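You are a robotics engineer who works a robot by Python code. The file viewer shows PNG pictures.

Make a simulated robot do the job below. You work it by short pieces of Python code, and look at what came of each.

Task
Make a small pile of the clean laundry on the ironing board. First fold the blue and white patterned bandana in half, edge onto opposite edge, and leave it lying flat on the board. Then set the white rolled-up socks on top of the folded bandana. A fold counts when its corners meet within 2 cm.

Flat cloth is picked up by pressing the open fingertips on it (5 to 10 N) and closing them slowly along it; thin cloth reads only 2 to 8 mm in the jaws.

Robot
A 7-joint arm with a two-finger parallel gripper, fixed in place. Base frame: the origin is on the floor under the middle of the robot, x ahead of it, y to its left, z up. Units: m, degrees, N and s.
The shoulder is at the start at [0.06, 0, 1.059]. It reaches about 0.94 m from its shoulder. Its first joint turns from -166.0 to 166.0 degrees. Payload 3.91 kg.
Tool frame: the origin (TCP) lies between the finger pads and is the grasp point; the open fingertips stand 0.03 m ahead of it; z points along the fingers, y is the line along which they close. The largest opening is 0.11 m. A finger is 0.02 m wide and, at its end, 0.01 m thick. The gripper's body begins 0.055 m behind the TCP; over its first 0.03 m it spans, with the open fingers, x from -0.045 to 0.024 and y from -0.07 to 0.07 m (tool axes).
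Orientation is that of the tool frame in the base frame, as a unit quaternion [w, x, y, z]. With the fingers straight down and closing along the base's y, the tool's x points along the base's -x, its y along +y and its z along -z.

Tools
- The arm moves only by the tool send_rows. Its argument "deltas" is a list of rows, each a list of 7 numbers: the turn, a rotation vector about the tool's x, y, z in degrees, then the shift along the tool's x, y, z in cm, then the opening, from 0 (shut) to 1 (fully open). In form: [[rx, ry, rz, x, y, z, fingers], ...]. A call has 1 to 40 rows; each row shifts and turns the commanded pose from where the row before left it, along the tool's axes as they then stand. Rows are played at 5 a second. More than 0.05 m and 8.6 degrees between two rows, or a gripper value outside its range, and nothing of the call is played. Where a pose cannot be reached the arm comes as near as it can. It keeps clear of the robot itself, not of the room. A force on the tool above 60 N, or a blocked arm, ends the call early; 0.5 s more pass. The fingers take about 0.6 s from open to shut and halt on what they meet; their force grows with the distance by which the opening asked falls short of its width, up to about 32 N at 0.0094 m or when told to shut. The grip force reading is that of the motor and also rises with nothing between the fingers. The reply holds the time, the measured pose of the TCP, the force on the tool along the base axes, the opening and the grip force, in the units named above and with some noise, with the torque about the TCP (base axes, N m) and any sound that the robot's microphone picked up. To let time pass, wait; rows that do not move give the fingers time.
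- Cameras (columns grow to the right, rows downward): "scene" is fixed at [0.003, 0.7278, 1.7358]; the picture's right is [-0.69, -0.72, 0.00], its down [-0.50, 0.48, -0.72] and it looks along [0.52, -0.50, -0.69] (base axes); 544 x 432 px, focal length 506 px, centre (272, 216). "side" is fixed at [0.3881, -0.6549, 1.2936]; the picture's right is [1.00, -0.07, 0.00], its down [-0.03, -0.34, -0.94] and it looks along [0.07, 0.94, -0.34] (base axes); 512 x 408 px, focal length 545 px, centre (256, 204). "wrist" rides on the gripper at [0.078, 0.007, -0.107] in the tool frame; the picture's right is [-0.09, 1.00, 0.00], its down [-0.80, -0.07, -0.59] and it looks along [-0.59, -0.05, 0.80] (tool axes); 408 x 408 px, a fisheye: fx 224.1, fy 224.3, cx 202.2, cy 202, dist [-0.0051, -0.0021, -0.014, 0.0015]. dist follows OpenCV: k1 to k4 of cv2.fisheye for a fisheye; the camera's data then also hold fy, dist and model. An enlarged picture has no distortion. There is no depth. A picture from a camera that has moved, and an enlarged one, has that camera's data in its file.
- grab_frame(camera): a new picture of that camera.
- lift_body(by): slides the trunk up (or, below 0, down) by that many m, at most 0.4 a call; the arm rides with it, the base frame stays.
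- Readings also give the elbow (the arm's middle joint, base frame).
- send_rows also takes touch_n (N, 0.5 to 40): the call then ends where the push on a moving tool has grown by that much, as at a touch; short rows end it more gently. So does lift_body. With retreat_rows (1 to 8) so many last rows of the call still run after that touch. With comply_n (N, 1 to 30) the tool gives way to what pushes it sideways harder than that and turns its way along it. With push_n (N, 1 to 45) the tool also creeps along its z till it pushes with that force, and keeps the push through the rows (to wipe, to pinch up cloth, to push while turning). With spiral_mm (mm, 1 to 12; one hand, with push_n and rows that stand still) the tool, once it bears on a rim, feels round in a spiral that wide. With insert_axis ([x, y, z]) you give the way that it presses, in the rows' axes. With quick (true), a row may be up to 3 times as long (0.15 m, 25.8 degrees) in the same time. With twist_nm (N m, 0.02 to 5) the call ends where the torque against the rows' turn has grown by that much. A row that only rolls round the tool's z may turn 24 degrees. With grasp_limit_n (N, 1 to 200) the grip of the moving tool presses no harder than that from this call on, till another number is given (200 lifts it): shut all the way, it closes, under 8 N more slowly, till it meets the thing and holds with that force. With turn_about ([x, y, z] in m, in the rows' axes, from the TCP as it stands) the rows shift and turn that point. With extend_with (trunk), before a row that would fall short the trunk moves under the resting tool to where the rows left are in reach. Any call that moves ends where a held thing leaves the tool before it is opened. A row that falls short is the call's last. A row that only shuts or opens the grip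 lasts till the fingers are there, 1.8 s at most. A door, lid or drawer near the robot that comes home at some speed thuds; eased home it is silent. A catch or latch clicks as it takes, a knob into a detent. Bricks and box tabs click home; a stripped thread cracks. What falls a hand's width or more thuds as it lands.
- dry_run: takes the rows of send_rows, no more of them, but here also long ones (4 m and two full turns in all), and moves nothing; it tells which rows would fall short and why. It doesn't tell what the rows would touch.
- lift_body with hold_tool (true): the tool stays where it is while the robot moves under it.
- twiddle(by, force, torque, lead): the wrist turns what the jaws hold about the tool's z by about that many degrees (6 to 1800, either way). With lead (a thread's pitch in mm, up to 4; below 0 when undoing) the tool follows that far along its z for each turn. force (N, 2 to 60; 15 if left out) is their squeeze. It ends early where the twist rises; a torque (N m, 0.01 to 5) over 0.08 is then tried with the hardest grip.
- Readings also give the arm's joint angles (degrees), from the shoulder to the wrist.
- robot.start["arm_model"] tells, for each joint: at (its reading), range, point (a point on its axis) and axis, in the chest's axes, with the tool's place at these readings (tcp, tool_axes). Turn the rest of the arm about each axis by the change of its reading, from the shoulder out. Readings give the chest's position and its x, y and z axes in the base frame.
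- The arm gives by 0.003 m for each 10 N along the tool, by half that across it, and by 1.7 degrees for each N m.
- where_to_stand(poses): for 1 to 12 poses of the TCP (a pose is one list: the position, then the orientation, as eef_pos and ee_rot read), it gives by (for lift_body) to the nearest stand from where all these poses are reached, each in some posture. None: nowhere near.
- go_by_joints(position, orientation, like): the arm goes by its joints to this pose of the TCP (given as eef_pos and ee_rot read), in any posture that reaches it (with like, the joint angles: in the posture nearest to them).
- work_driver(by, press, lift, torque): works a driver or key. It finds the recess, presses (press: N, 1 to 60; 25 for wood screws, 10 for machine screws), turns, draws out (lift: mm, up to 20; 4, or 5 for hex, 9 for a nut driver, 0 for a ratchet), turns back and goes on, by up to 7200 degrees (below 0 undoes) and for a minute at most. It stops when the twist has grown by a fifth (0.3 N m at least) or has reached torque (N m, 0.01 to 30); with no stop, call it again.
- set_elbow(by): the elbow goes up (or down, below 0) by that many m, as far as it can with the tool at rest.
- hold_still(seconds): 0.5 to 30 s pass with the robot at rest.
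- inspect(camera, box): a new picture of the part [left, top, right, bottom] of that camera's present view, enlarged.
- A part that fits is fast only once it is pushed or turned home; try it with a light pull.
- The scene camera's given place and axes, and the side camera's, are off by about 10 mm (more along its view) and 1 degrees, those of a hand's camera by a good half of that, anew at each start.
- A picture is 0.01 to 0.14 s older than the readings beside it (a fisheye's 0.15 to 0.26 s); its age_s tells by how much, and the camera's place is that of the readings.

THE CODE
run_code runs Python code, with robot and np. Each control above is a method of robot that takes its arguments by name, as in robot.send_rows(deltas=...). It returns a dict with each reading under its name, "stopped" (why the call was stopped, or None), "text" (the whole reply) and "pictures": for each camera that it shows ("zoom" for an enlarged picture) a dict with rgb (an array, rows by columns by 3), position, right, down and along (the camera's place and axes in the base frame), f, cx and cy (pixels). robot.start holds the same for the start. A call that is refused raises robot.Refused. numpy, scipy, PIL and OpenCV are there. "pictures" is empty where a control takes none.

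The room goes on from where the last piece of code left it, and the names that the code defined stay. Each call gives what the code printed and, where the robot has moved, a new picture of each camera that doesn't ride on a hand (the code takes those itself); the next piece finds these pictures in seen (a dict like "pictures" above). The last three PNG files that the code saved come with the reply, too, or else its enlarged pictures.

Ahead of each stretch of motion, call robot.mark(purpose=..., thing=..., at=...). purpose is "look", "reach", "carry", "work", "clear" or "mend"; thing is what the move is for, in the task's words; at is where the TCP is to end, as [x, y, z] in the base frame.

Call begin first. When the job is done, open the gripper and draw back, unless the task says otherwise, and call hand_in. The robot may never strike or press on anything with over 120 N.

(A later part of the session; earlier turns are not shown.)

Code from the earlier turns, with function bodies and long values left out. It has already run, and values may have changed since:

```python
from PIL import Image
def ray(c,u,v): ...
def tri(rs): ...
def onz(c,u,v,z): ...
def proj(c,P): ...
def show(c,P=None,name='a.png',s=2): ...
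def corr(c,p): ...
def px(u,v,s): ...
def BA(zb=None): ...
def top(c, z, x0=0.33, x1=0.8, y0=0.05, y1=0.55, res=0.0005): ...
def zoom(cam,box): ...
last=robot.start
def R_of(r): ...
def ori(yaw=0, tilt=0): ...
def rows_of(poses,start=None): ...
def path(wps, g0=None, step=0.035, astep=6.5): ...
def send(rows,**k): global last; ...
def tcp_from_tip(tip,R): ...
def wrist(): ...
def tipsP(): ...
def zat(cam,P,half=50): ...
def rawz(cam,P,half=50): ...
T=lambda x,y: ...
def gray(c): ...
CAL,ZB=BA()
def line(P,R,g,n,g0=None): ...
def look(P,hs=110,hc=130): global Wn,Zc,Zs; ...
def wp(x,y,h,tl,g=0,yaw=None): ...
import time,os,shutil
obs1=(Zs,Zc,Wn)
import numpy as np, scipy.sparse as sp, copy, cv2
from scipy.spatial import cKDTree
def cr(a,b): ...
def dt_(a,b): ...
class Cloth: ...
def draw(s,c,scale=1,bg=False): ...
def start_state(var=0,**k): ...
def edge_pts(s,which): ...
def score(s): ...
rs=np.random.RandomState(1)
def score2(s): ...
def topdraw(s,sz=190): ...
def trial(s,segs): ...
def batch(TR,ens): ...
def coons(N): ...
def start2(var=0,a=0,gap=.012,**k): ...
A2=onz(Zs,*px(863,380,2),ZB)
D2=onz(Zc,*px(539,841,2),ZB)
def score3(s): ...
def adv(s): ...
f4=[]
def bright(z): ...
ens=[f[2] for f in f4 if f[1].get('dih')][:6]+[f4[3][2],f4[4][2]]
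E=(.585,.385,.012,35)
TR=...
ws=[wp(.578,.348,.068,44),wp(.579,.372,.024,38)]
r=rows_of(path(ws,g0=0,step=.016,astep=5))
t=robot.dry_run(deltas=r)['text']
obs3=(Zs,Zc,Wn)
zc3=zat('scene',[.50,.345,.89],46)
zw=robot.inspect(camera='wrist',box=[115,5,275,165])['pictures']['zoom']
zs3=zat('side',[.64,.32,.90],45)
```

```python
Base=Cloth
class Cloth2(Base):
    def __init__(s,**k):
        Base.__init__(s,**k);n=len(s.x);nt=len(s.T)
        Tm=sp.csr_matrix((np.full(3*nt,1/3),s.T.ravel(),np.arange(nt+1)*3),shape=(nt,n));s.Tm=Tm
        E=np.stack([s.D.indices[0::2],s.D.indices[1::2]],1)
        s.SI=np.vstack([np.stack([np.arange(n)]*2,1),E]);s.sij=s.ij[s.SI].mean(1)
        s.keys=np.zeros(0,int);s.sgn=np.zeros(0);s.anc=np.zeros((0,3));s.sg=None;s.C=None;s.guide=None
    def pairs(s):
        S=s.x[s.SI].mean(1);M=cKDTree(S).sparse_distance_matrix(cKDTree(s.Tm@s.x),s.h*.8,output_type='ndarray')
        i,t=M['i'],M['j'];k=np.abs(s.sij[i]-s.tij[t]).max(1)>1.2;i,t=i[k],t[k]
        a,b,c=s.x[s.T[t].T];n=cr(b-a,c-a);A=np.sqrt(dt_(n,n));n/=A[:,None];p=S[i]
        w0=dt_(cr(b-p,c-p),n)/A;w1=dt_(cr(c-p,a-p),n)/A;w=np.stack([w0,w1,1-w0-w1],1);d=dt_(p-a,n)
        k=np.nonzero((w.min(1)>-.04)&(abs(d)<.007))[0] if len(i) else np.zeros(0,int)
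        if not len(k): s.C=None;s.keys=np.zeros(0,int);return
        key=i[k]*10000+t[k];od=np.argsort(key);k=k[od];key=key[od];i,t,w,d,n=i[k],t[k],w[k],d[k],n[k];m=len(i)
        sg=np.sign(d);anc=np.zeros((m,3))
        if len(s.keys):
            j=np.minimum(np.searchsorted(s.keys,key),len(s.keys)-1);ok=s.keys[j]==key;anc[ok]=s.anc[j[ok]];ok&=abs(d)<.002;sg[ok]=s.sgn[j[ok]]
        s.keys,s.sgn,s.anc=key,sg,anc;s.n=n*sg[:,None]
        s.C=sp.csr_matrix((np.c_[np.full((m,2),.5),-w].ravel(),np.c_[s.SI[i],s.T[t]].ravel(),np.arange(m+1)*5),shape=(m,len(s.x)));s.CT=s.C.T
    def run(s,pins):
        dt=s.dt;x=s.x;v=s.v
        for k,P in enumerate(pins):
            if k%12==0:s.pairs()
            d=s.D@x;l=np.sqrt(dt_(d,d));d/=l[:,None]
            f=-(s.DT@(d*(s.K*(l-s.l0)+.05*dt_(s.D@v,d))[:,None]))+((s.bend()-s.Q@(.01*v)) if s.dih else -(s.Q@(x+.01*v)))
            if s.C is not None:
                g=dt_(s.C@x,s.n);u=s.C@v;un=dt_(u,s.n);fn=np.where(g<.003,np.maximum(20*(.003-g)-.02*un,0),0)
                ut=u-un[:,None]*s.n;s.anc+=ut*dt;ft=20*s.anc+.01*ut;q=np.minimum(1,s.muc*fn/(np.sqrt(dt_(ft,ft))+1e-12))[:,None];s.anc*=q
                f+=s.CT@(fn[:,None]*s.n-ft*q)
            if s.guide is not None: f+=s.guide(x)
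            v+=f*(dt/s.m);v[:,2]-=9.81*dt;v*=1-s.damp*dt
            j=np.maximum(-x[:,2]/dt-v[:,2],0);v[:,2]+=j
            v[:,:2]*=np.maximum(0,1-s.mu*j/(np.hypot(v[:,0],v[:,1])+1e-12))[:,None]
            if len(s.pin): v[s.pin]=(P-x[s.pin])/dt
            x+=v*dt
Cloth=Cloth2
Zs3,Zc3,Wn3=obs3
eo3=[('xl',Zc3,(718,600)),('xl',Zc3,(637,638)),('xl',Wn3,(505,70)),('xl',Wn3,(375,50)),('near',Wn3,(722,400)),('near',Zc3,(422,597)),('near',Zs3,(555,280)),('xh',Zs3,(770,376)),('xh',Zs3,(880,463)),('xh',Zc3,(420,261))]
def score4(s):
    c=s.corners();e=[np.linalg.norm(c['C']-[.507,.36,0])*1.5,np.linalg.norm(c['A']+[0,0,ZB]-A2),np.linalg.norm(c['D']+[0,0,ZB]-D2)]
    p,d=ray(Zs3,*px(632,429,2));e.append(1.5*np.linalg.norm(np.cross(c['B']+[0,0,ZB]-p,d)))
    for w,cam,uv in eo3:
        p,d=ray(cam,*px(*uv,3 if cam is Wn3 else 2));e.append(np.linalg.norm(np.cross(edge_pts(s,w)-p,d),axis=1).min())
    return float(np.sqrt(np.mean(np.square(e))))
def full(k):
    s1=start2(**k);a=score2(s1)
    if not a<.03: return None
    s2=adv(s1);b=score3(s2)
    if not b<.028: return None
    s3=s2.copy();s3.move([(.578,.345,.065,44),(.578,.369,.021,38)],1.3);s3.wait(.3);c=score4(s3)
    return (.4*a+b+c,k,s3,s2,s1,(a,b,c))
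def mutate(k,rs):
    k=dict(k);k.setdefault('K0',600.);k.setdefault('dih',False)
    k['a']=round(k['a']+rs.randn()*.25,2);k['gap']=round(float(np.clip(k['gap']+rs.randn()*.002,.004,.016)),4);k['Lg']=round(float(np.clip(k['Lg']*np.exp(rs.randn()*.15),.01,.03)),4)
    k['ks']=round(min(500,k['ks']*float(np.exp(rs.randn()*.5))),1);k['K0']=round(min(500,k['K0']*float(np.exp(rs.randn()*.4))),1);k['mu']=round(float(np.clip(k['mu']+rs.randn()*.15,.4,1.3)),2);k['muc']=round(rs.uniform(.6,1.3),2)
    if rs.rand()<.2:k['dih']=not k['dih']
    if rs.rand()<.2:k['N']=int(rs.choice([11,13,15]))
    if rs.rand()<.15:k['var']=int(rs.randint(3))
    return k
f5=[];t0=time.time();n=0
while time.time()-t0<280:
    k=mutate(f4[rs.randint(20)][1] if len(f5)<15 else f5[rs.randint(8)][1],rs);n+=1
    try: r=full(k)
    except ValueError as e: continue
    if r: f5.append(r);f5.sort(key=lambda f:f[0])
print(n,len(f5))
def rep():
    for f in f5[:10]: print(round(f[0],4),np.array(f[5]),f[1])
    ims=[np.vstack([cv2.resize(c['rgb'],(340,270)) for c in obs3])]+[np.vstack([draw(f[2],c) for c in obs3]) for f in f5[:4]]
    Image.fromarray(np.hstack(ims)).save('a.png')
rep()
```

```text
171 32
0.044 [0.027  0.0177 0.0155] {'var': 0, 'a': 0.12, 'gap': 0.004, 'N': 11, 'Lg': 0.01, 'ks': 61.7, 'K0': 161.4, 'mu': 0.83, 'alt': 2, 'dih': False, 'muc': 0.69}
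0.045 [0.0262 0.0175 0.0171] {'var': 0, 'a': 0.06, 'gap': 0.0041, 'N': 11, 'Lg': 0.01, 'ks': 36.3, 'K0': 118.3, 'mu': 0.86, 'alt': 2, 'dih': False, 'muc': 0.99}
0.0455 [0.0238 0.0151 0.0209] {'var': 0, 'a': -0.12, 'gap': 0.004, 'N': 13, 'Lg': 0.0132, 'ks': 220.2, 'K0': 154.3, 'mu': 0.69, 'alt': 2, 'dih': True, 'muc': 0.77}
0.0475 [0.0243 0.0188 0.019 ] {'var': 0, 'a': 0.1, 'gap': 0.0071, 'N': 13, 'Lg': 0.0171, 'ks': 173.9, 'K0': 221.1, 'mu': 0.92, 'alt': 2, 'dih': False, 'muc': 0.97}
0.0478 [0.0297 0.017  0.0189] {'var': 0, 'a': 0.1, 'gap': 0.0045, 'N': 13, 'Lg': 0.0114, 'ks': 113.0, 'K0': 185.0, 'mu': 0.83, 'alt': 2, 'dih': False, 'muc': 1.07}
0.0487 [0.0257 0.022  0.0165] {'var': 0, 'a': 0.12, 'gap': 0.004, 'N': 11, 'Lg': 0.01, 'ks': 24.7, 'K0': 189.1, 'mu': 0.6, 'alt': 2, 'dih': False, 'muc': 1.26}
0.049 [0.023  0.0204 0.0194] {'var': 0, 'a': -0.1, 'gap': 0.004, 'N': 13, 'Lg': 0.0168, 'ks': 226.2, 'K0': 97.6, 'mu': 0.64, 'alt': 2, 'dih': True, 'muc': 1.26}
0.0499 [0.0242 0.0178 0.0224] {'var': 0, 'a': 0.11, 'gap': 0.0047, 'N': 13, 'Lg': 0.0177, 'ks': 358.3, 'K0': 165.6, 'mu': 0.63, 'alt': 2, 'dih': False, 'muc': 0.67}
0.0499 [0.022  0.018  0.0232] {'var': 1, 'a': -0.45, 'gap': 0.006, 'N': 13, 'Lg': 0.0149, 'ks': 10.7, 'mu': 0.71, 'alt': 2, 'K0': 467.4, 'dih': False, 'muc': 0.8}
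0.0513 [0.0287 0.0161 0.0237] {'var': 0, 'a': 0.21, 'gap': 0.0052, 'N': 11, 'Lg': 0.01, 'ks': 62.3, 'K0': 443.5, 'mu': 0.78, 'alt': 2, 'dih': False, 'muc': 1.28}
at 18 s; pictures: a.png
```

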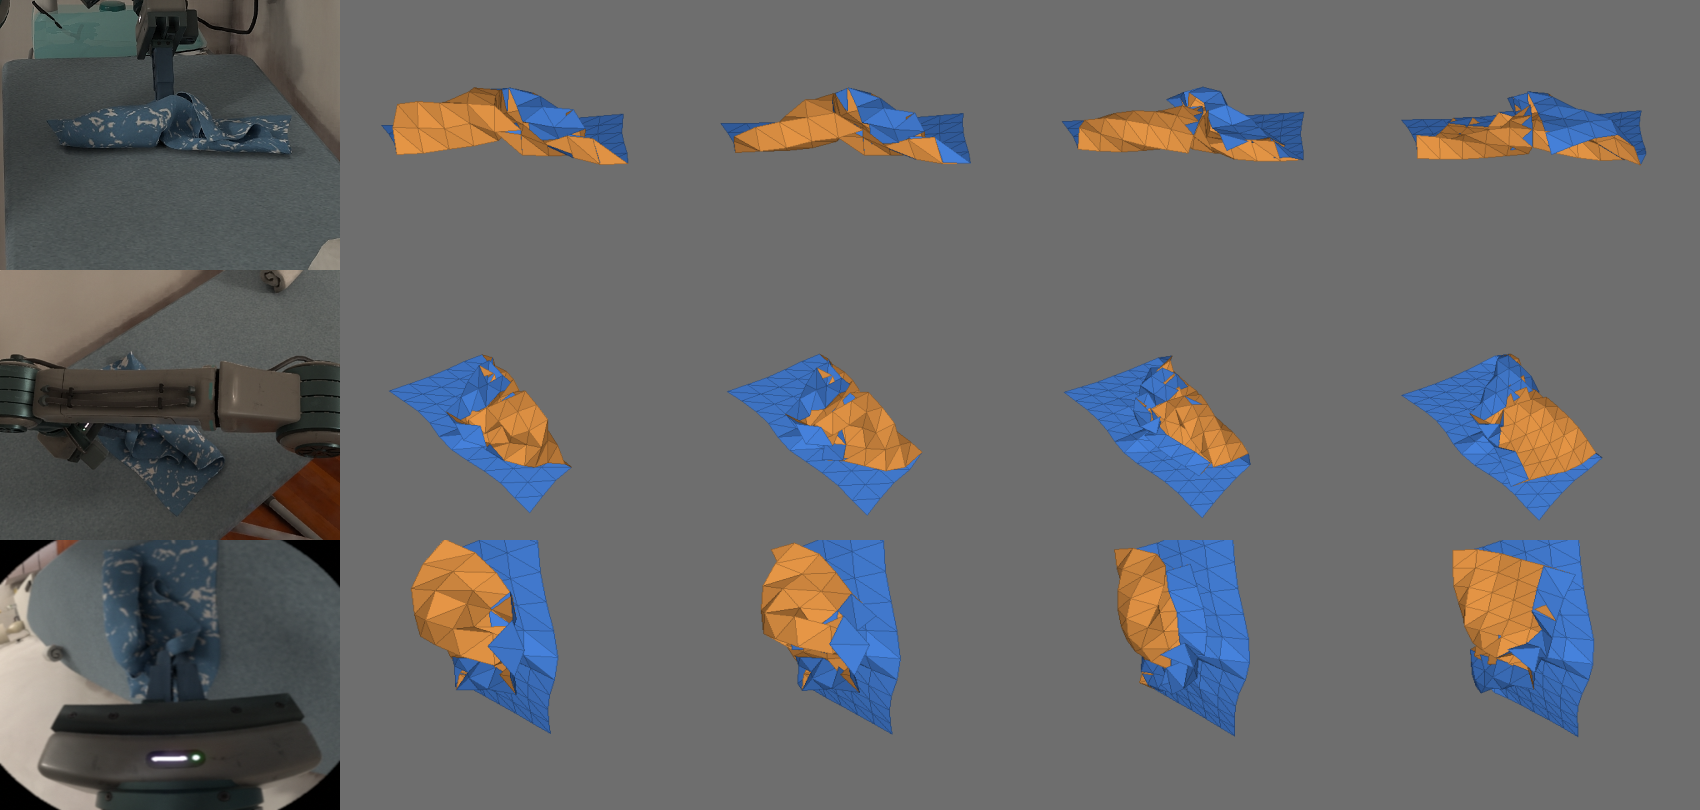

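```python
ens=[f5[i][2] for i in (1,2,3,4,6,7,8)];KS=[f5[i][1] for i in (1,2,3,4,6,7,8)]
def topdraw(s,sz=210):
    im=np.full((sz,sz,3),110,np.uint8);sc=sz/.48
    uv=np.stack([(.47-s.x[:,1])*sc,(.82-s.x[:,0])*sc],1);P=s.x[s.T];n=np.cross(P[:,1]-P[:,0],P[:,2]-P[:,0]);q=n[:,2]/np.linalg.norm(n,axis=1)
    for t in np.argsort(P[:,:,2].mean(1)):
        col=(np.array([70,130,220]) if q[t]>0 else np.array([230,150,70]))*(.5+.5*abs(q[t]))
        if q[t]>0 and s.tij[t,1]<s.N/2-.5: col=np.array([70,200,120])*(.5+.5*abs(q[t]))
        pp=np.round(uv[s.T[t]]).astype(np.int32);cv2.fillConvexPoly(im,pp,col.tolist());cv2.polylines(im,[pp],True,(col*.8).tolist())
    for i in (0,s.N*(s.N-1)): cv2.circle(im,tuple(int(v) for v in uv[i]),2,(255,0,0),-1)
    return im
def flat(k):
    s=Cloth(**{a:b for a,b in k.items() if a not in('var','a','gap')});s.x[:,1]-=.05;return s
def grab(s,i): s.pin=np.array([i]);s.off=np.zeros((1,3));s.pose=np.r_[s.x[i],0,0]
def arc(p,q,h,n=6,end=.008):
    return [(*(p[:2]+(q[:2]-p[:2])*(1-np.cos(a))/2),h*np.sin(a)+end*a/np.pi,0) for a in np.linspace(0,np.pi,n+1)[1:]]
rows=[]
for first,h1 in (('C',.13),('C',.07),('B',.13),('B',.07)):
    r1=[];r2=[];er=[]
    for k in KS:
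        s=flat(k);N=s.N;ids={'C':(0,N-1),'B':(N*(N-1),N*N-1)}
        for nm,h,rr in ((first,h1,r1),('B' if first=='C' else 'C',.11,r2)):
            i,j=ids[nm];grab(s,i);s.move(arc(s.x[i].copy(),s.x[j].copy(),h),2.);s.release(.4);rr.append(topdraw(s))
        c=s.corners();er.append((int(1000*np.linalg.norm(c['C']-c['D'])),int(1000*np.linalg.norm(c['A']-c['B'])),int(1000*s.x[:,2].max())))
    print(first,h1,er);rows+=[np.hstack(r1),np.hstack(r2)]
Image.fromarray(np.vstack(rows[:4])).save('a.png');Image.fromarray(np.vstack(rows[4:])).save('b.png')
```

```text
C 0.13 [(7, 33, 31), (14, 29, 32), (5, 15, 26), (4, 14, 40), (12, 64, 29), (45, 34, 44), (11, 26, 23)]
C 0.07 [(49, 60, 37), (33, 32, 40), (17, 16, 37), (22, 43, 49), (50, 24, 59), (5, 14, 25), (25, 44, 43)]
B 0.13 [(22, 34, 29), (21, 60, 36), (34, 32, 34), (32, 32, 25), (13, 44, 24), (33, 36, 27), (13, 23, 21)]
B 0.07 [(63, 53, 46), (4, 43, 40), (36, 31, 39), (13, 60, 39), (16, 71, 64), (26, 39, 33), (65, 39, 45)]
at 18 s; pictures: a.png, b.png
```

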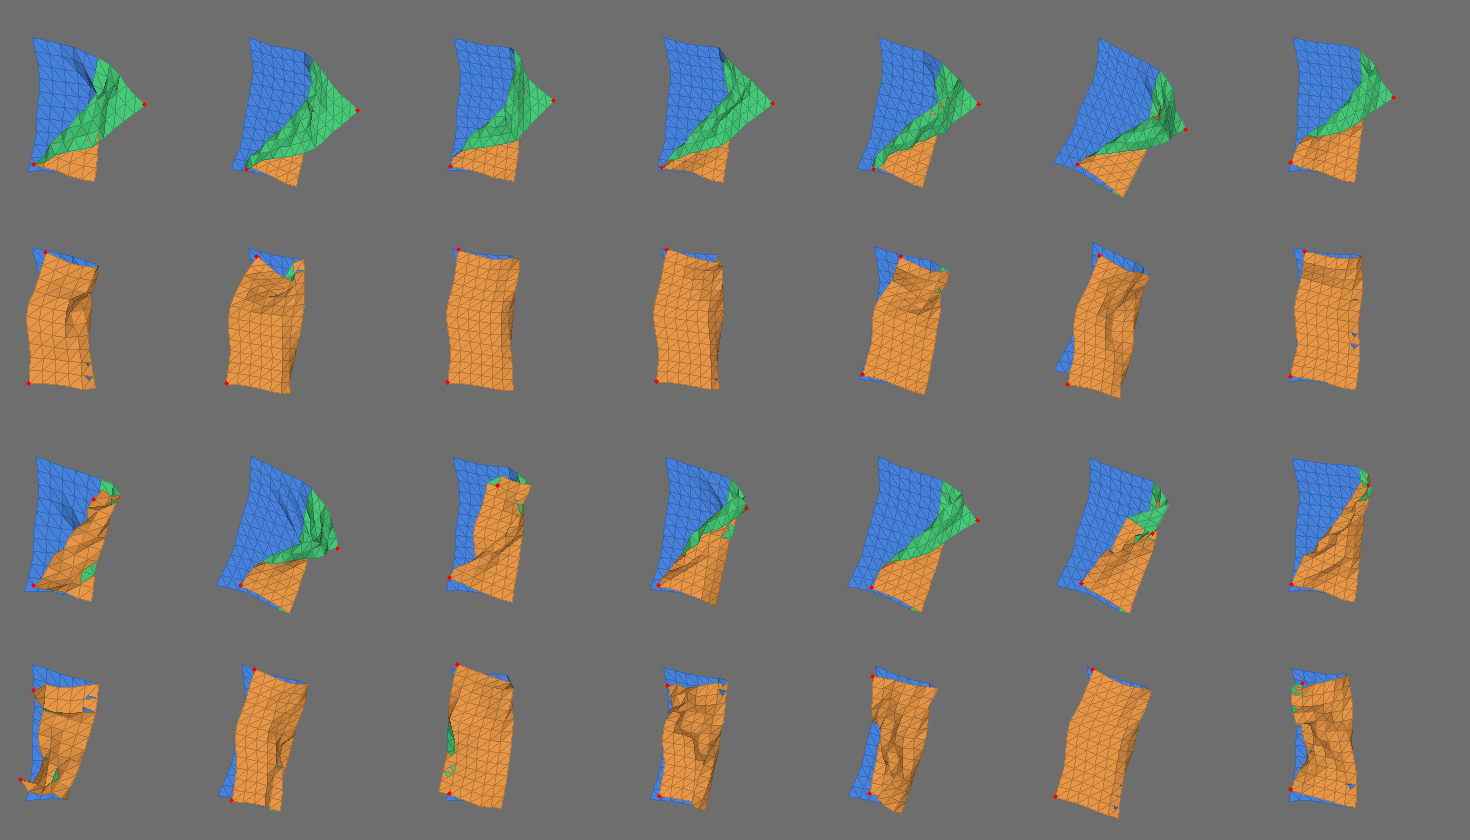

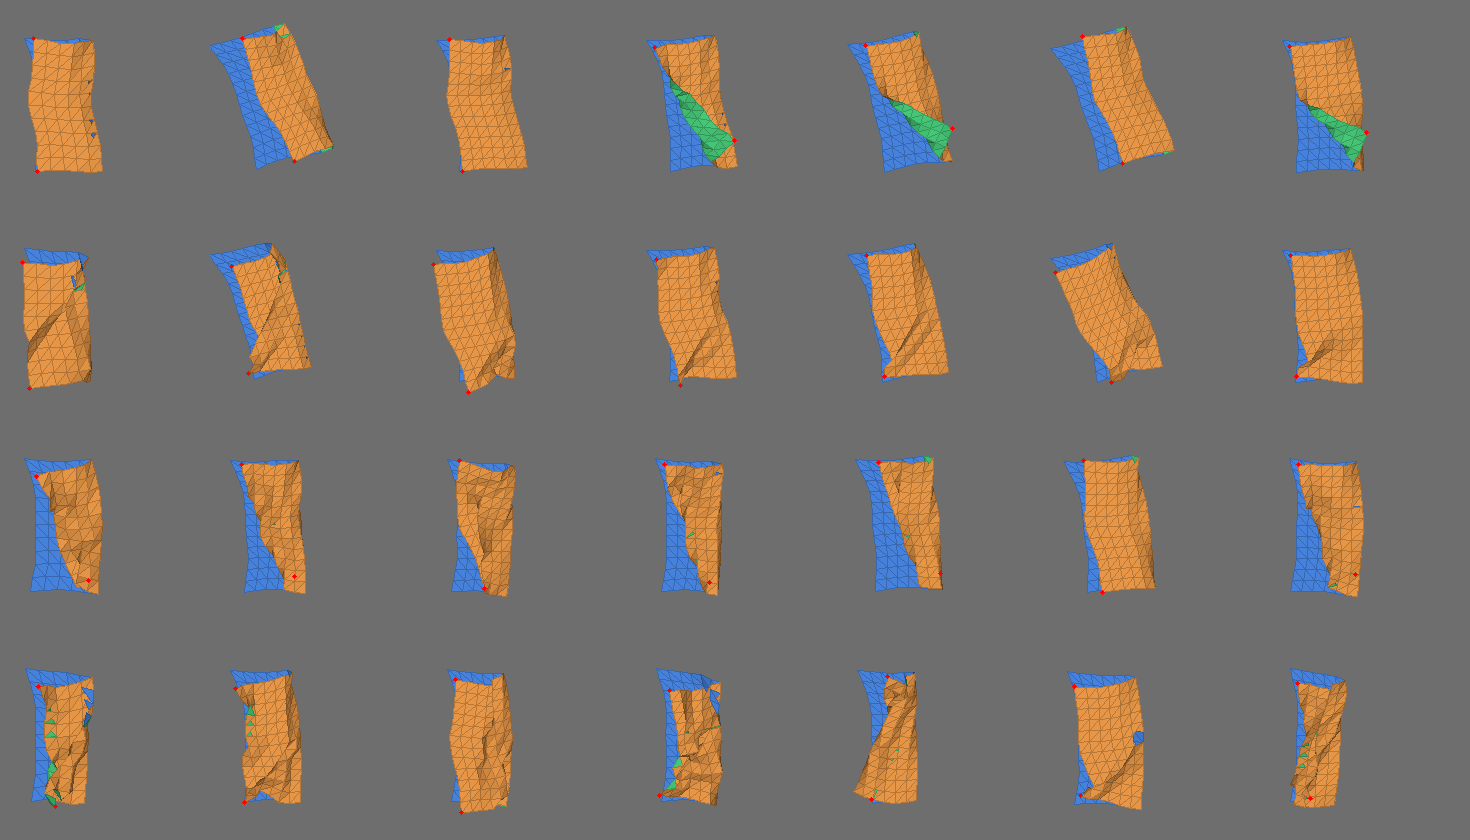

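```python
up=[(.578,.345,.065,40),(.578,.30,.105,35)]
TR={'retrace':[(up+[(.57,.2,.115,10),(.57,.14,.06,0),(.57,.11,.005,0)],3)],
'low':[([(.578,.33,.06,35),(.578,.26,.07,15),(.575,.18,.05,-10),(.575,.10,.01,-20)],3)],
'lowlong':[([(.578,.33,.06,35),(.578,.26,.07,15),(.575,.18,.05,-10),(.575,.11,.015,-20),(.575,.05,.008,-20)],3.5)],
'high':[(up+[(.57,.22,.16,10),(.57,.13,.13,-15),(.57,.05,.005,-20)],3.5)],
'x+':[(up+[(.63,.2,.10,10),(.65,.15,.07,0),(.61,.12,.04,0),(.57,.10,.005,0)],3.5)],
'x-':[(up+[(.53,.2,.10,10),(.50,.15,.07,0),(.53,.12,.04,0),(.57,.10,.005,0)],3.5)],
'quick':[(up,1),([(.575,.2,.11,10),(.575,.09,.02,-15)],.55)],
'quicklow':[([(.578,.33,.06,35),(.578,.26,.07,15),(.575,.18,.05,-5),(.575,.09,.015,-15)],.7)],
'tilt':[(up+[(.575,.2,.10,-15),(.575,.14,.06,-45),(.575,.10,.01,-50)],3)],
'vlow':[([(.578,.33,.05,35),(.578,.27,.045,15),(.575,.2,.025,-10),(.575,.09,.01,-20)],3)]}
batch(TR,ens)
```

```text
retrace [(23, 20), (28, 25), (27, 25), (28, 24), (29, 27), (27, 24), (25, 24)]
low [(12, 21), (25, 22), (23, 21), (20, 23), (30, 24), (21, 23), (25, 22)]
lowlong [(11, 20), (21, 22), (22, 24), (20, 22), (30, 21), (25, 22), (25, 22)]
high [(27, 27), (27, 26), (26, 26), (25, 25), (27, 26), (30, 27), (25, 25)]
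x+ [(18, 21), (13, 20), (26, 22), (17, 22), (29, 22), (15, 22), (25, 25)]
x- [(14, 22), (20, 25), (23, 22), (23, 24), (25, 25), (24, 22), (30, 24)]
quick [(12, 23), (22, 24), (30, 22), (26, 23), (30, 23), (30, 22), (27, 23)]
quicklow [(15, 20), (25, 19), (23, 21), (25, 22), (30, 25), (29, 22), (30, 23)]
tilt [(27, 21), (22, 24), (30, 22), (24, 21), (30, 23), (30, 23), (25, 23)]
vlow [(13, 19), (15, 20), (20, 21), (22, 22), (18, 22), (23, 21), (21, 25)]
at 18 s; pictures: a.png, b.png
```

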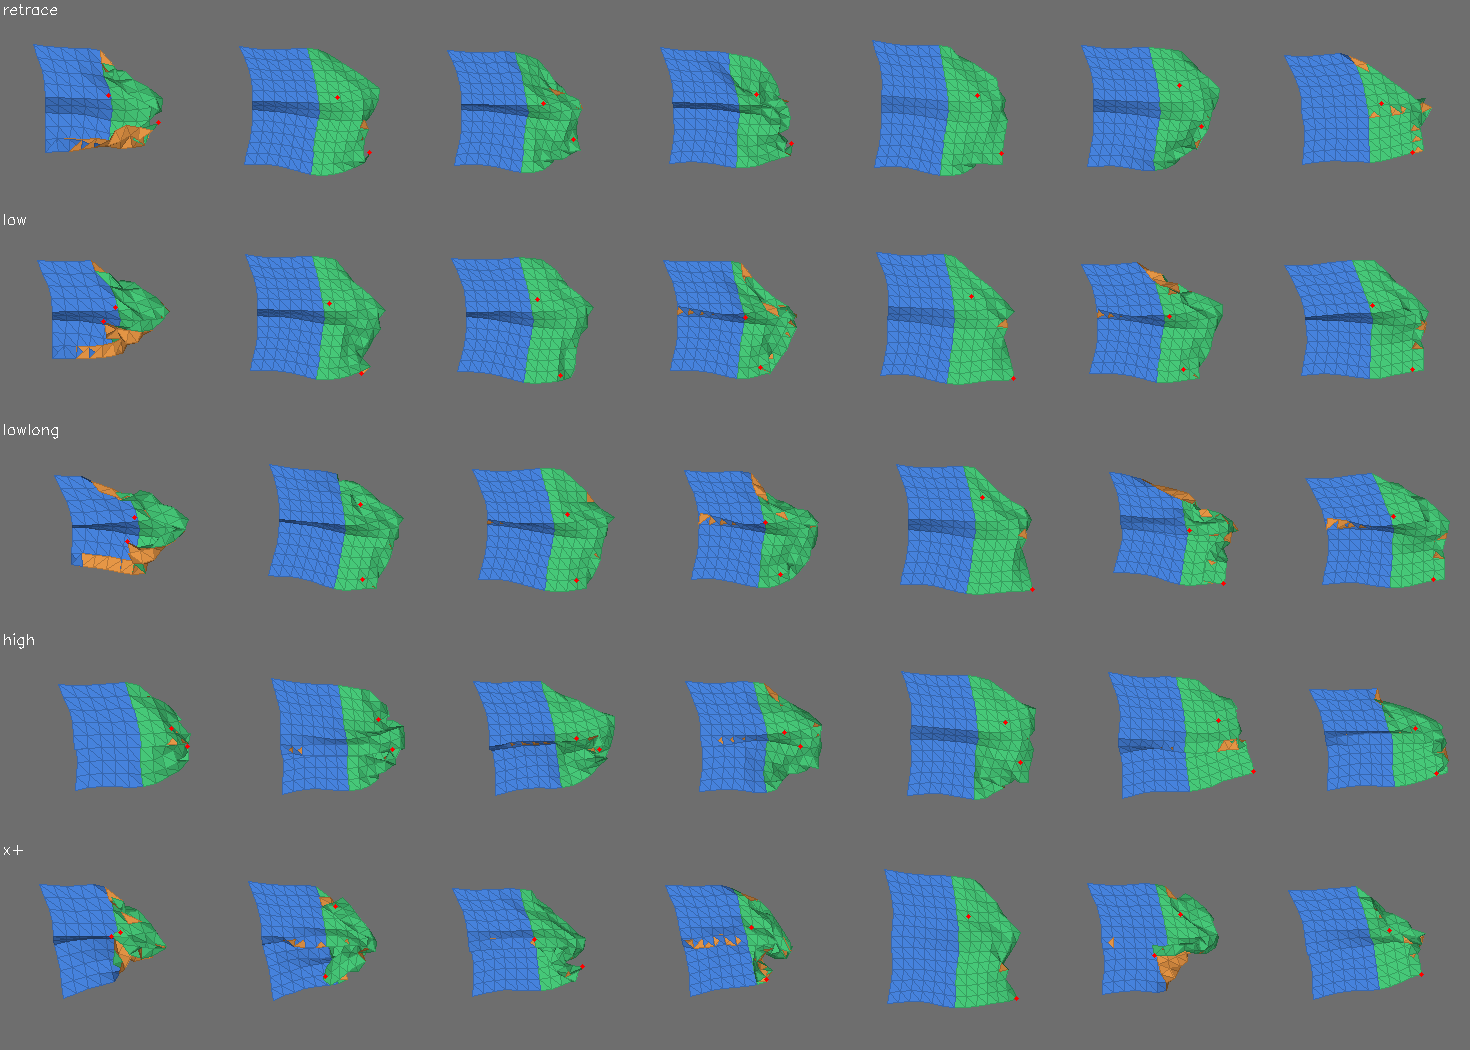

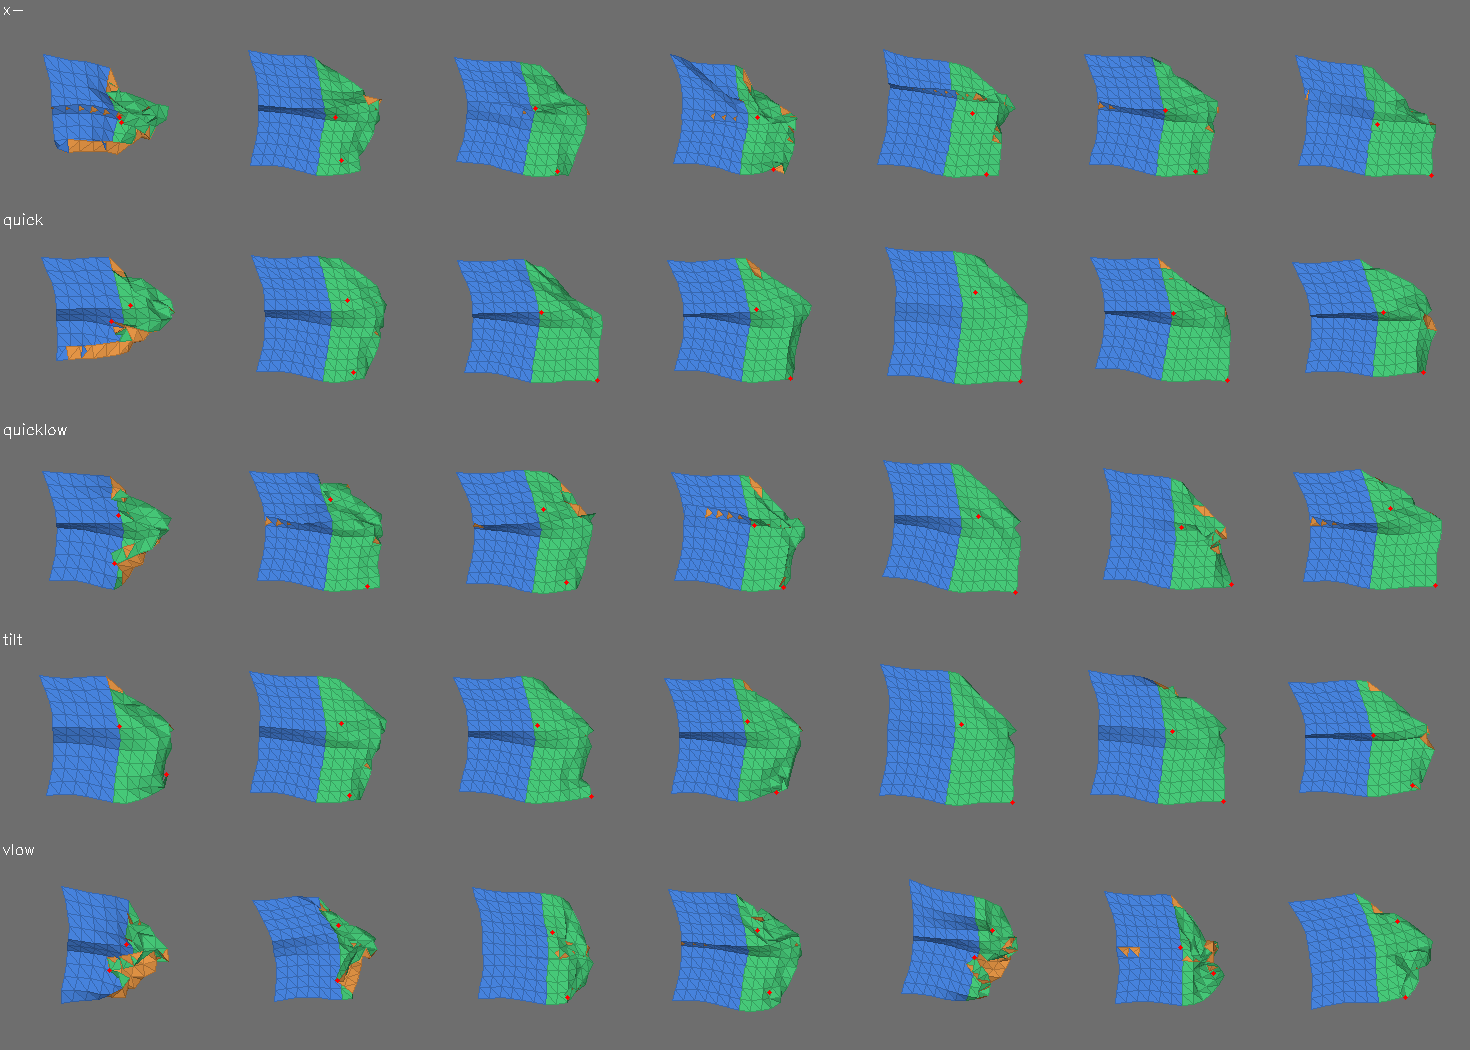

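```python
ens=ens[1:];KS=KS[1:]
def pre(s,w,T):
    s=s.copy();s.move(w,T);s.wait(.3);return s
tents=[pre(s,up+[(.572,.22,.125,10),(.57,.16,.115,-5)],2.2) for s in ens]
for s in tents: print(s.corners())
TR={'tent':[(None,.01)],
'down':[([(.57,.16,.02,0)],1.2)],
'dn+4':[([(.57,.165,.08,0),(.57,.20,.03,10)],1.2)],
'dn+7':[([(.57,.17,.08,0),(.57,.23,.035,15)],1.2)],
'dn+10':[([(.57,.17,.08,0),(.57,.22,.055,10),(.57,.26,.04,15)],1.4)],
'dn+4t':[([(.57,.165,.08,-25),(.57,.20,.03,-25)],1.2)],
'dn+7t':[([(.57,.17,.08,25),(.57,.23,.035,40)],1.2)],
'dn+4T':[([(.57,.16,.08,30),(.57,.18,.025,50)],1.2)],
'x+':[([(.58,.165,.08,0),(.61,.21,.03,10)],1.2)],
'x-':[([(.56,.165,.08,0),(.53,.21,.03,10)],1.2)]}
batch(TR,tents)
Image.fromarray(np.hstack([np.vstack([draw(s,c,.8) for c in obs1[:2]]) for s in tents])).save('c.png')
```

```text
{'C': array([0.5404, 0.1124, 0.0016]), 'D': array([0.4291, 0.3682, 0.    ]), 'B': array([0.5737, 0.1571, 0.0115]), 'A': array([0.7303, 0.388 , 0.    ])}
{'C': array([0.5396, 0.1125, 0.0047]), 'D': array([ 0.4292,  0.3743, -0.    ]), 'B': array([0.5953, 0.12  , 0.0099]), 'A': array([0.7292, 0.3874, 0.    ])}
{'C': array([0.5456, 0.1355, 0.0023]), 'D': array([ 0.4289,  0.3682, -0.    ]), 'B': array([0.5793, 0.1551, 0.0067]), 'A': array([0.7302, 0.3851, 0.    ])}
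{'C': array([0.5318, 0.1054, 0.003 ]), 'D': array([0.4282, 0.3732, 0.    ]), 'B': array([0.5834, 0.1421, 0.0095]), 'A': array([0.7323, 0.389 , 0.    ])}
{'C': array([0.53  , 0.093 , 0.0151]), 'D': array([0.4278, 0.3686, 0.    ]), 'B': array([0.5996, 0.126 , 0.0083]), 'A': array([0.7311, 0.3879, 0.    ])}
{'C': array([0.5089, 0.0827, 0.0271]), 'D': array([0.4304, 0.3717, 0.    ]), 'B': array([0.5835, 0.1594, 0.    ]), 'A': array([0.7209, 0.4073, 0.    ])}
tent [(23, 27), (29, 29), (28, 25), (30, 28), (28, 27), (30, 28)]
down [(20, 22), (28, 21), (24, 27), (30, 28), (30, 27), (30, 27)]
dn+4 [(28, 22), (29, 19), (24, 25), (18, 28), (27, 28), (30, 27)]
dn+7 [(15, 26), (16, 27), (19, 19), (13, 29), (21, 20), (26, 27)]
dn+10 [(15, 24), (25, 14), (20, 23), (14, 30), (13, 20), (23, 27)]
dn+4t [(30, 24), (28, 20), (24, 23), (30, 27), (26, 26), (30, 27)]
dn+7t [(15, 28), (15, 27), (20, 27), (11, 27), (25, 19), (24, 27)]
dn+4T [(27, 26), (30, 27), (23, 27), (25, 27), (30, 25), (29, 27)]
x+ [(28, 24), (27, 20), (24, 17), (29, 20), (27, 15), (25, 27)]
x- [(23, 26), (27, 27), (23, 26), (27, 29), (25, 28), (30, 27)]
at 18 s; pictures: a.png, b.png, c.png
```

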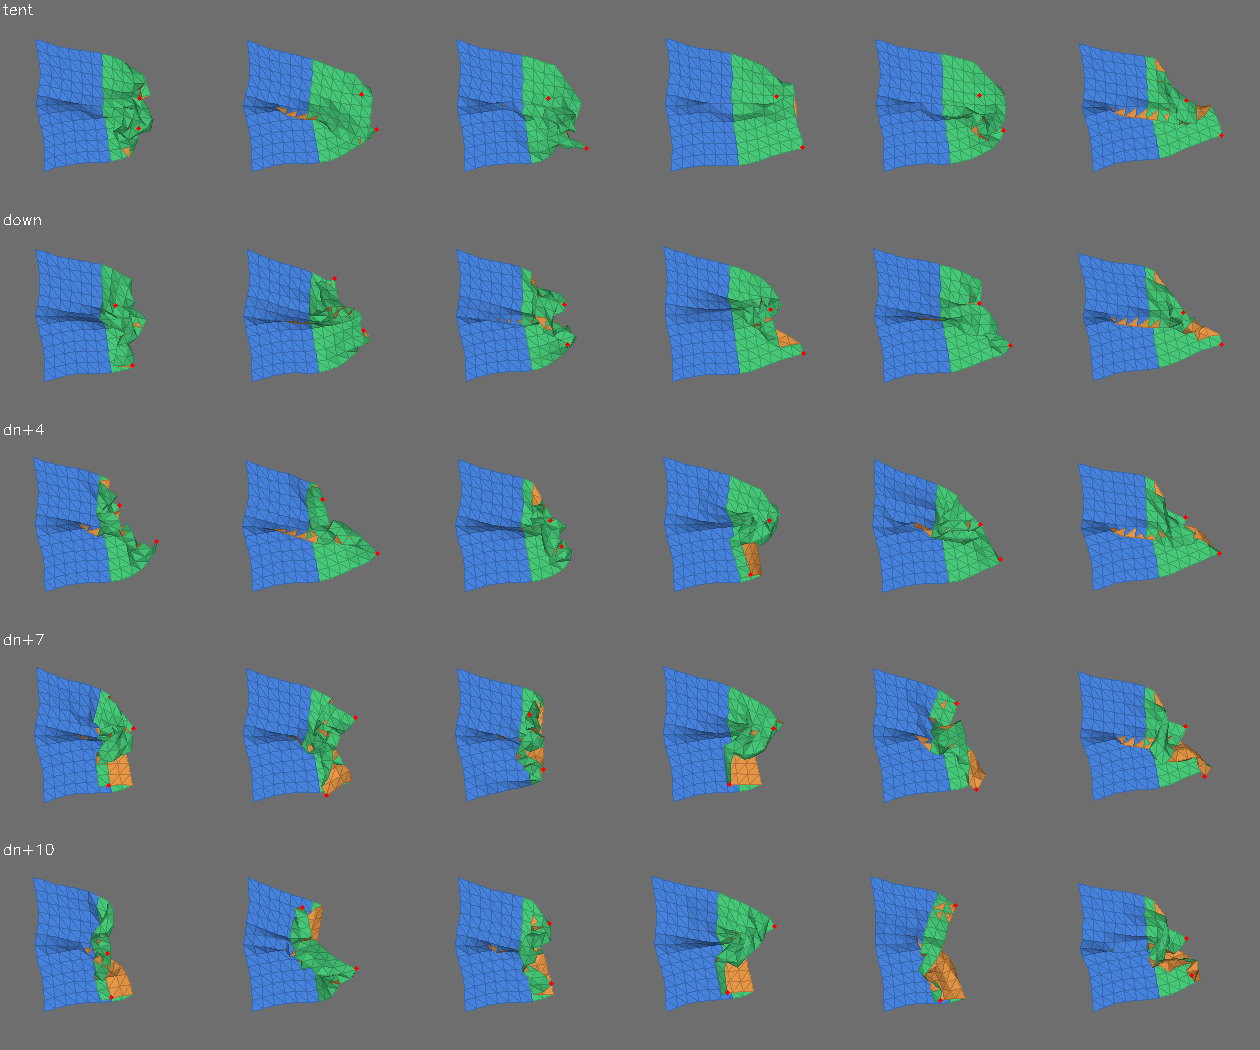

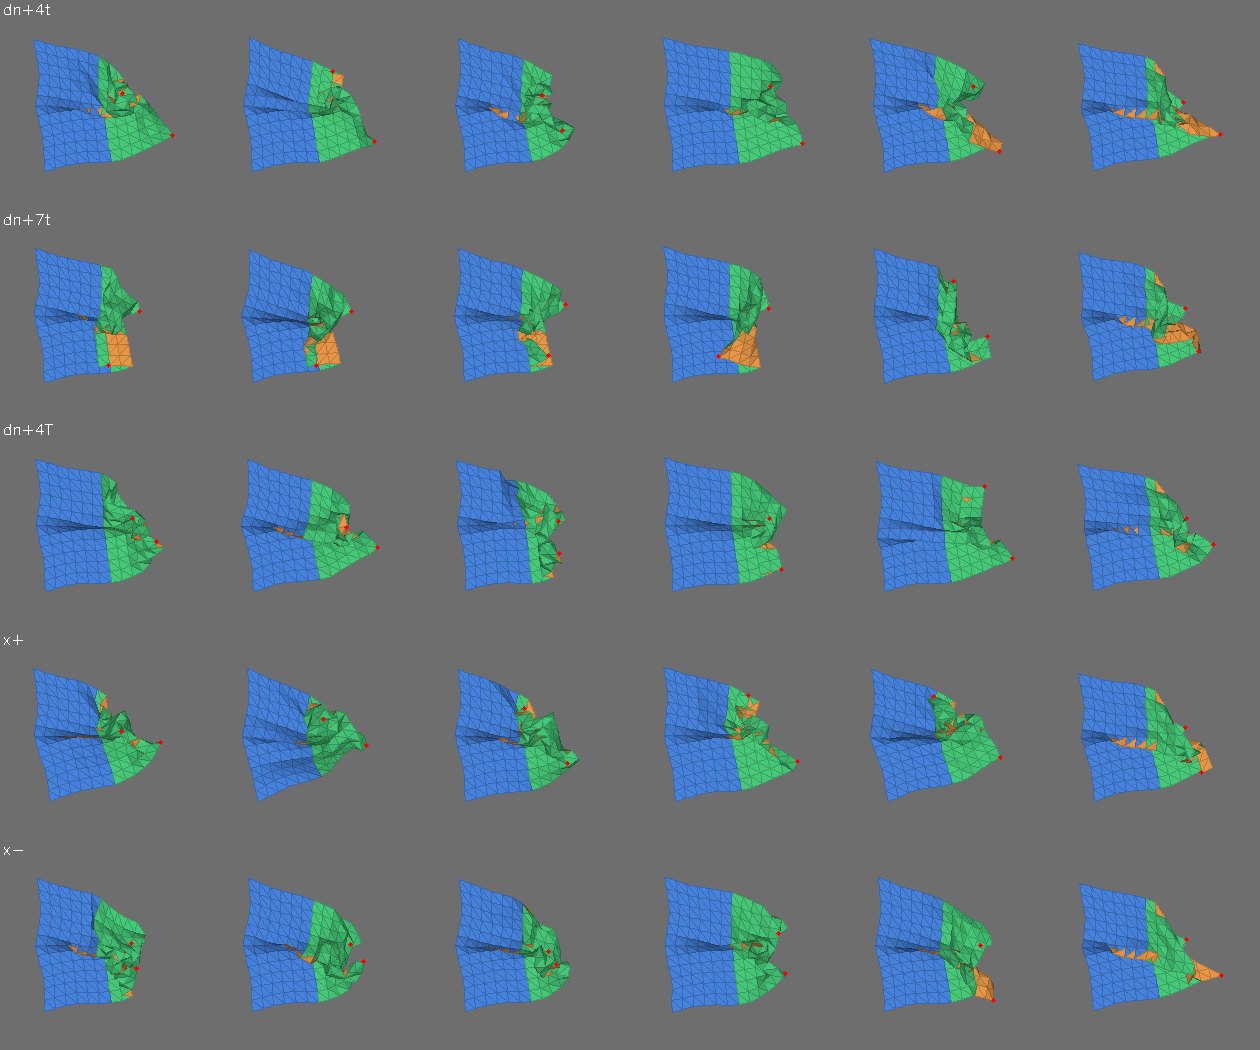

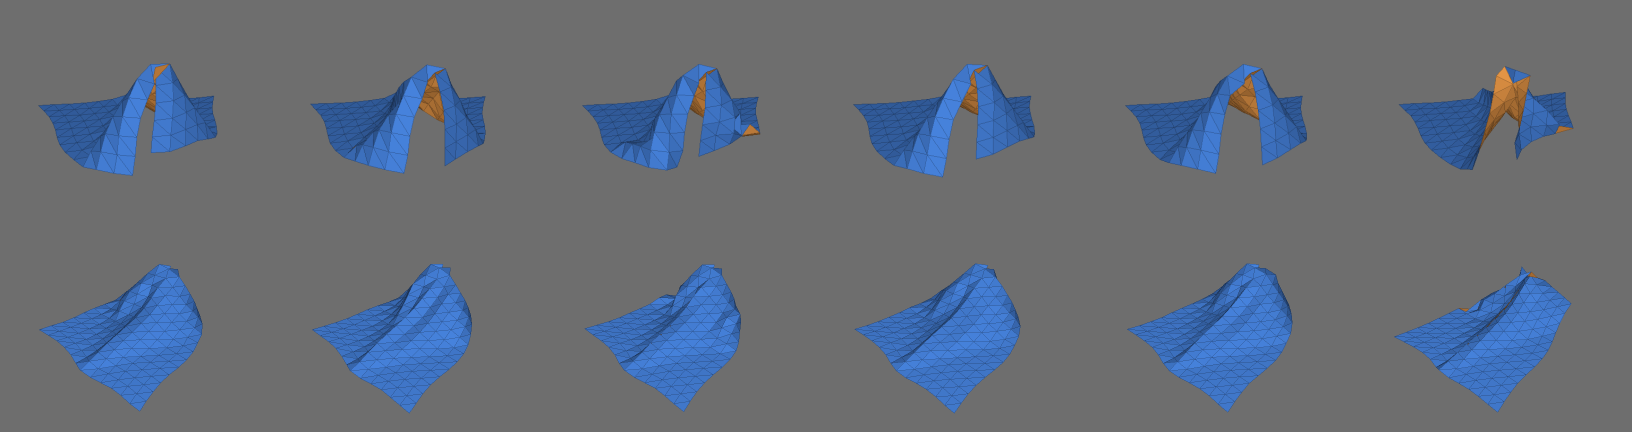

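```python
def mat(s,u,v):
    G=s.x.reshape(s.N,s.N,3);u=np.asarray(u)/s.h;v=np.asarray(v)/s.h;i=np.clip(u.astype(int),0,s.N-2);j=np.clip(v.astype(int),0,s.N-2);a=(u-i)[:,None];b=(v-j)[:,None]
    return G[i,j]*(1-a)*(1-b)+G[i+1,j]*a*(1-b)+G[i,j+1]*(1-a)*b+G[i+1,j+1]*a*b
def access(s,nm):
    uv=np.array([(a,b) for a in(.003,.015,.03,.045) for b in(.003,.015,.03,.045) if a+b<.062])
    if nm=='B': uv[:,0]=.306-uv[:,0]
    P=mat(s,uv[:,0],uv[:,1]);Tr=s.x[s.T][:,:,:2];ok=[]
    for p,m in zip(P,uv/s.h):
        d=Tr-p[:2];e=np.roll(d,-1,1);w=d[...,0]*e[...,1]-d[...,1]*e[...,0]
        ins=((w>0).all(1)|(w<0).all(1))&(np.abs(s.tij-m).max(1)>1.0);ok.append(not ins.any())
    return np.mean(ok)
lo=np.array([.53,.13,.09,-40,-40, -.03,-.02,.05,-40,-40, -.05,-.02,.02,-40,-40]);hi=np.array([.62,.22,.15,15,40, .03,.05,.11,40,40, .05,.09,.05,45,40])
def gpath(u):
    p=lo+(hi-lo)*np.clip(u,0,1);w1=p[:5];w2=p[5:10].copy();w2[:2]+=w1[:2];w3=p[10:].copy();w3[:2]+=w1[:2]
    return [(up+[tuple(w1)],1.8),([tuple(w2),tuple(w3)],1.2)]
def evalg(u,s):
    s,e=trial(s,gpath(u));a,b=access(s,'C'),access(s,'B');return a+b+a*b,a,b
mu_=np.full(15,.5);sd_=np.full(15,.3);HIST=[]
def gen(T=280):
    global mu_,sd_
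    t0=time.time();R=[]
    while time.time()-t0<T:
        u=np.clip(mu_+sd_*rs.randn(15),0,1)
        try:R.append((*evalg(u,ens[len(R)%len(ens)]),u))
        except ValueError: R.append((0,0,0,u))
    HIST.extend(R);sc=np.array([r[0] for r in R]);U=np.array([r[3] for r in R]);adv_=sc.copy()
    for i in range(len(ens)): adv_[i::len(ens)]-=sc[i::len(ens)].mean()
    el=U[np.argsort(-adv_)[:len(R)//4]];mu_=el.mean(0);sd_=el.std(0)*.9+.02
    print(len(R),np.mean([r[:3] for r in R],0),'\n',lo+(hi-lo)*mu_,'\n',sd_)
gen()
```

```text
149 [1.0488 0.5328 0.3407] 
 [  0.5733   0.1741   0.1135 -12.4131  -0.0531  -0.0003   0.0062   0.081
  -4.859    2.4285  -0.0029   0.0336   0.0345   1.1853  -1.8832] 
 [0.2584 0.2698 0.2611 0.2399 0.2836 0.2899 0.2627 0.2733 0.2511 0.2694
 0.2583 0.2564 0.2578 0.2607 0.3097]
at 18 s; pictures: none, as the robot has not moved
```

```python
gen()
```

```text
151 [1.2605 0.5935 0.4249] 
 [  0.5792   0.1749   0.1182 -12.7891  -3.9902  -0.0015   0.0073   0.0839
  -6.0393   4.741   -0.0144   0.0442   0.0313   2.0028   1.6471] 
 [0.2782 0.2287 0.2544 0.2238 0.2006 0.2273 0.2606 0.2523 0.2486 0.2236
 0.2474 0.218  0.1966 0.2524 0.2691]
at 18 s; pictures: none, as the robot has not moved
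```

```python
gen()
```

```text
139 [1.1785 0.5196 0.44  ] 
 [  0.5748   0.1767   0.1178 -12.4272  -2.6357  -0.0019   0.013    0.0866
  -8.6295   2.7209  -0.0179   0.0459   0.0311   7.2632   2.0935] 
 [0.2632 0.2286 0.2363 0.2346 0.1809 0.1903 0.1801 0.233  0.1991 0.1886
 0.204  0.1891 0.1509 0.2243 0.2515]
at 18 s; pictures: none, as the robot has not moved
```

```python
gen(220); batch({'best':gpath(mu_),'b2':gpath(mu_+.05*rs.randn(15)),'b3':gpath(mu_+.05*rs.randn(15))},ens); print(gpath(mu_))
```

```text
112 [1.3949 0.6216 0.4787] 
 [  0.5779   0.1768   0.1156 -13.1445  -1.4152  -0.0003   0.0113   0.0846
  -9.1544   2.6059  -0.0239   0.0432   0.0317   4.1535   0.6313] 
 [0.2375 0.1597 0.2439 0.1914 0.1598 0.2052 0.1493 0.2203 0.2135 0.1861
 0.1861 0.2117 0.1629 0.1932 0.2475]
best [(16, 24), (24, 25), (24, 24), (16, 20), (24, 22), (25, 26)]
b2 [(20, 26), (28, 26), (26, 24), (25, 20), (27, 25), (25, 28)]
b3 [(24, 30), (15, 29), (24, 29), (26, 20), (29, 27), (25, 28)]
[([(0.578, 0.345, 0.065, 40), (0.578, 0.3, 0.105, 35), (np.float64(0.5778836280026886), np.float64(0.17675561853215052), np.float64(0.115584656164417), np.float64(-13.144457795553457), np.float64(-1.4152334343166686))], 1.8), ([(np.float64(0.5775527136572618), np.float64(0.18807103637849654), np.float64(0.08461557968883057), np.float64(-9.154352703776418), np.float64(2.605888350616553)), (np.float64(0.5539865487724128), np.float64(0.21998505666666346), np.float64(0.03169220480398453), np.float64(4.153531496674354), np.float64(0.6313176936878335))], 1.2)]
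at 18 s; pictures: a.png
```

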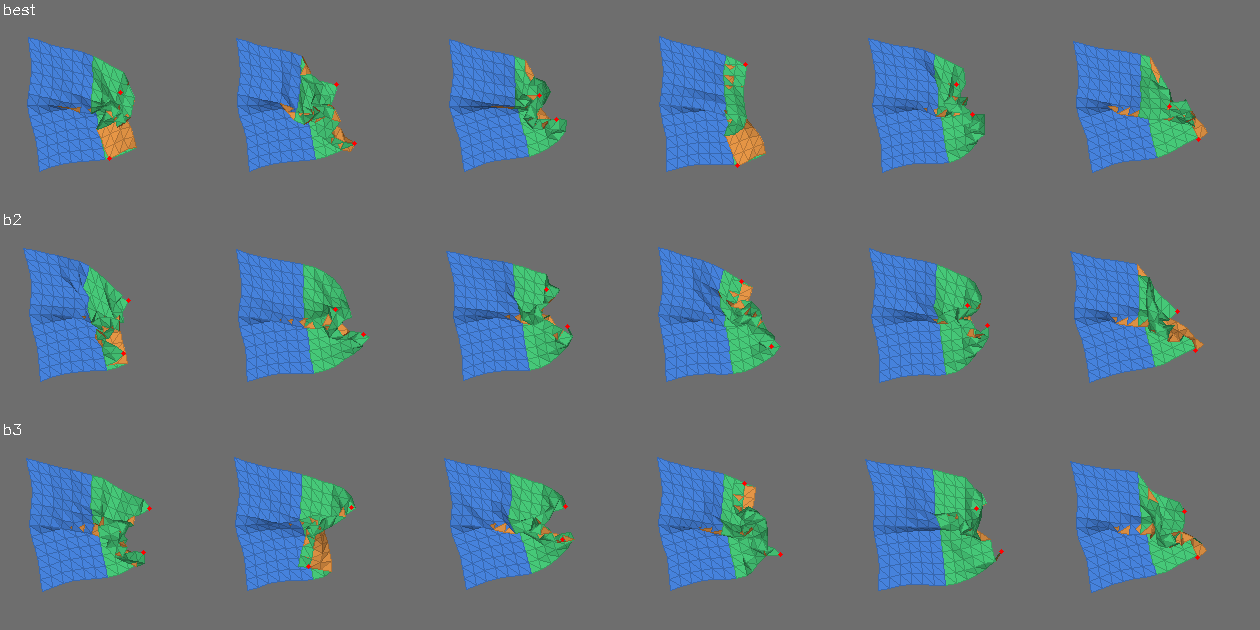

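```python
ws=[wp(.578,.345,.068,36),wp(.578,.295,.108,28),wp(.576,.235,.122,8),wp(.575,.18,.12,-12)]
r=rows_of(path(ws,g0=0,step=.02,astep=5));t=robot.dry_run(deltas=r)['text'];print(t,len(r))
if 'every row' in t:
    robot.mark(purpose='mend',thing='blue and white patterned bandana',at=[float(v) for v in ws[-1][0]])
    send(r);print(last['joint angles'],last['elbow'])
    look([.57,.24,ZB+.04],105,120)
```

```text
every row is in reach 17
{'stopped': None, 'clock': 21.8, 'eef_pos': [0.5737, 0.1752, 1.0314], 'ee_rot': [0.003, 0.007, 0.995, 0.101], 'force': [-0.4, 0.4, 0.4], 'wrist_torque': [-0.03, -0.01, -0.02], 'grip_width': 0.0028, 'finger_force': 5.2}
[-18.9, 27.7, -5.9, 93.1, 16.6, 57.2, 5.7] [0.2593, 0.063, 1.3798]
at 22 s; pictures: scene, side, a.png, b.png, c.png
```

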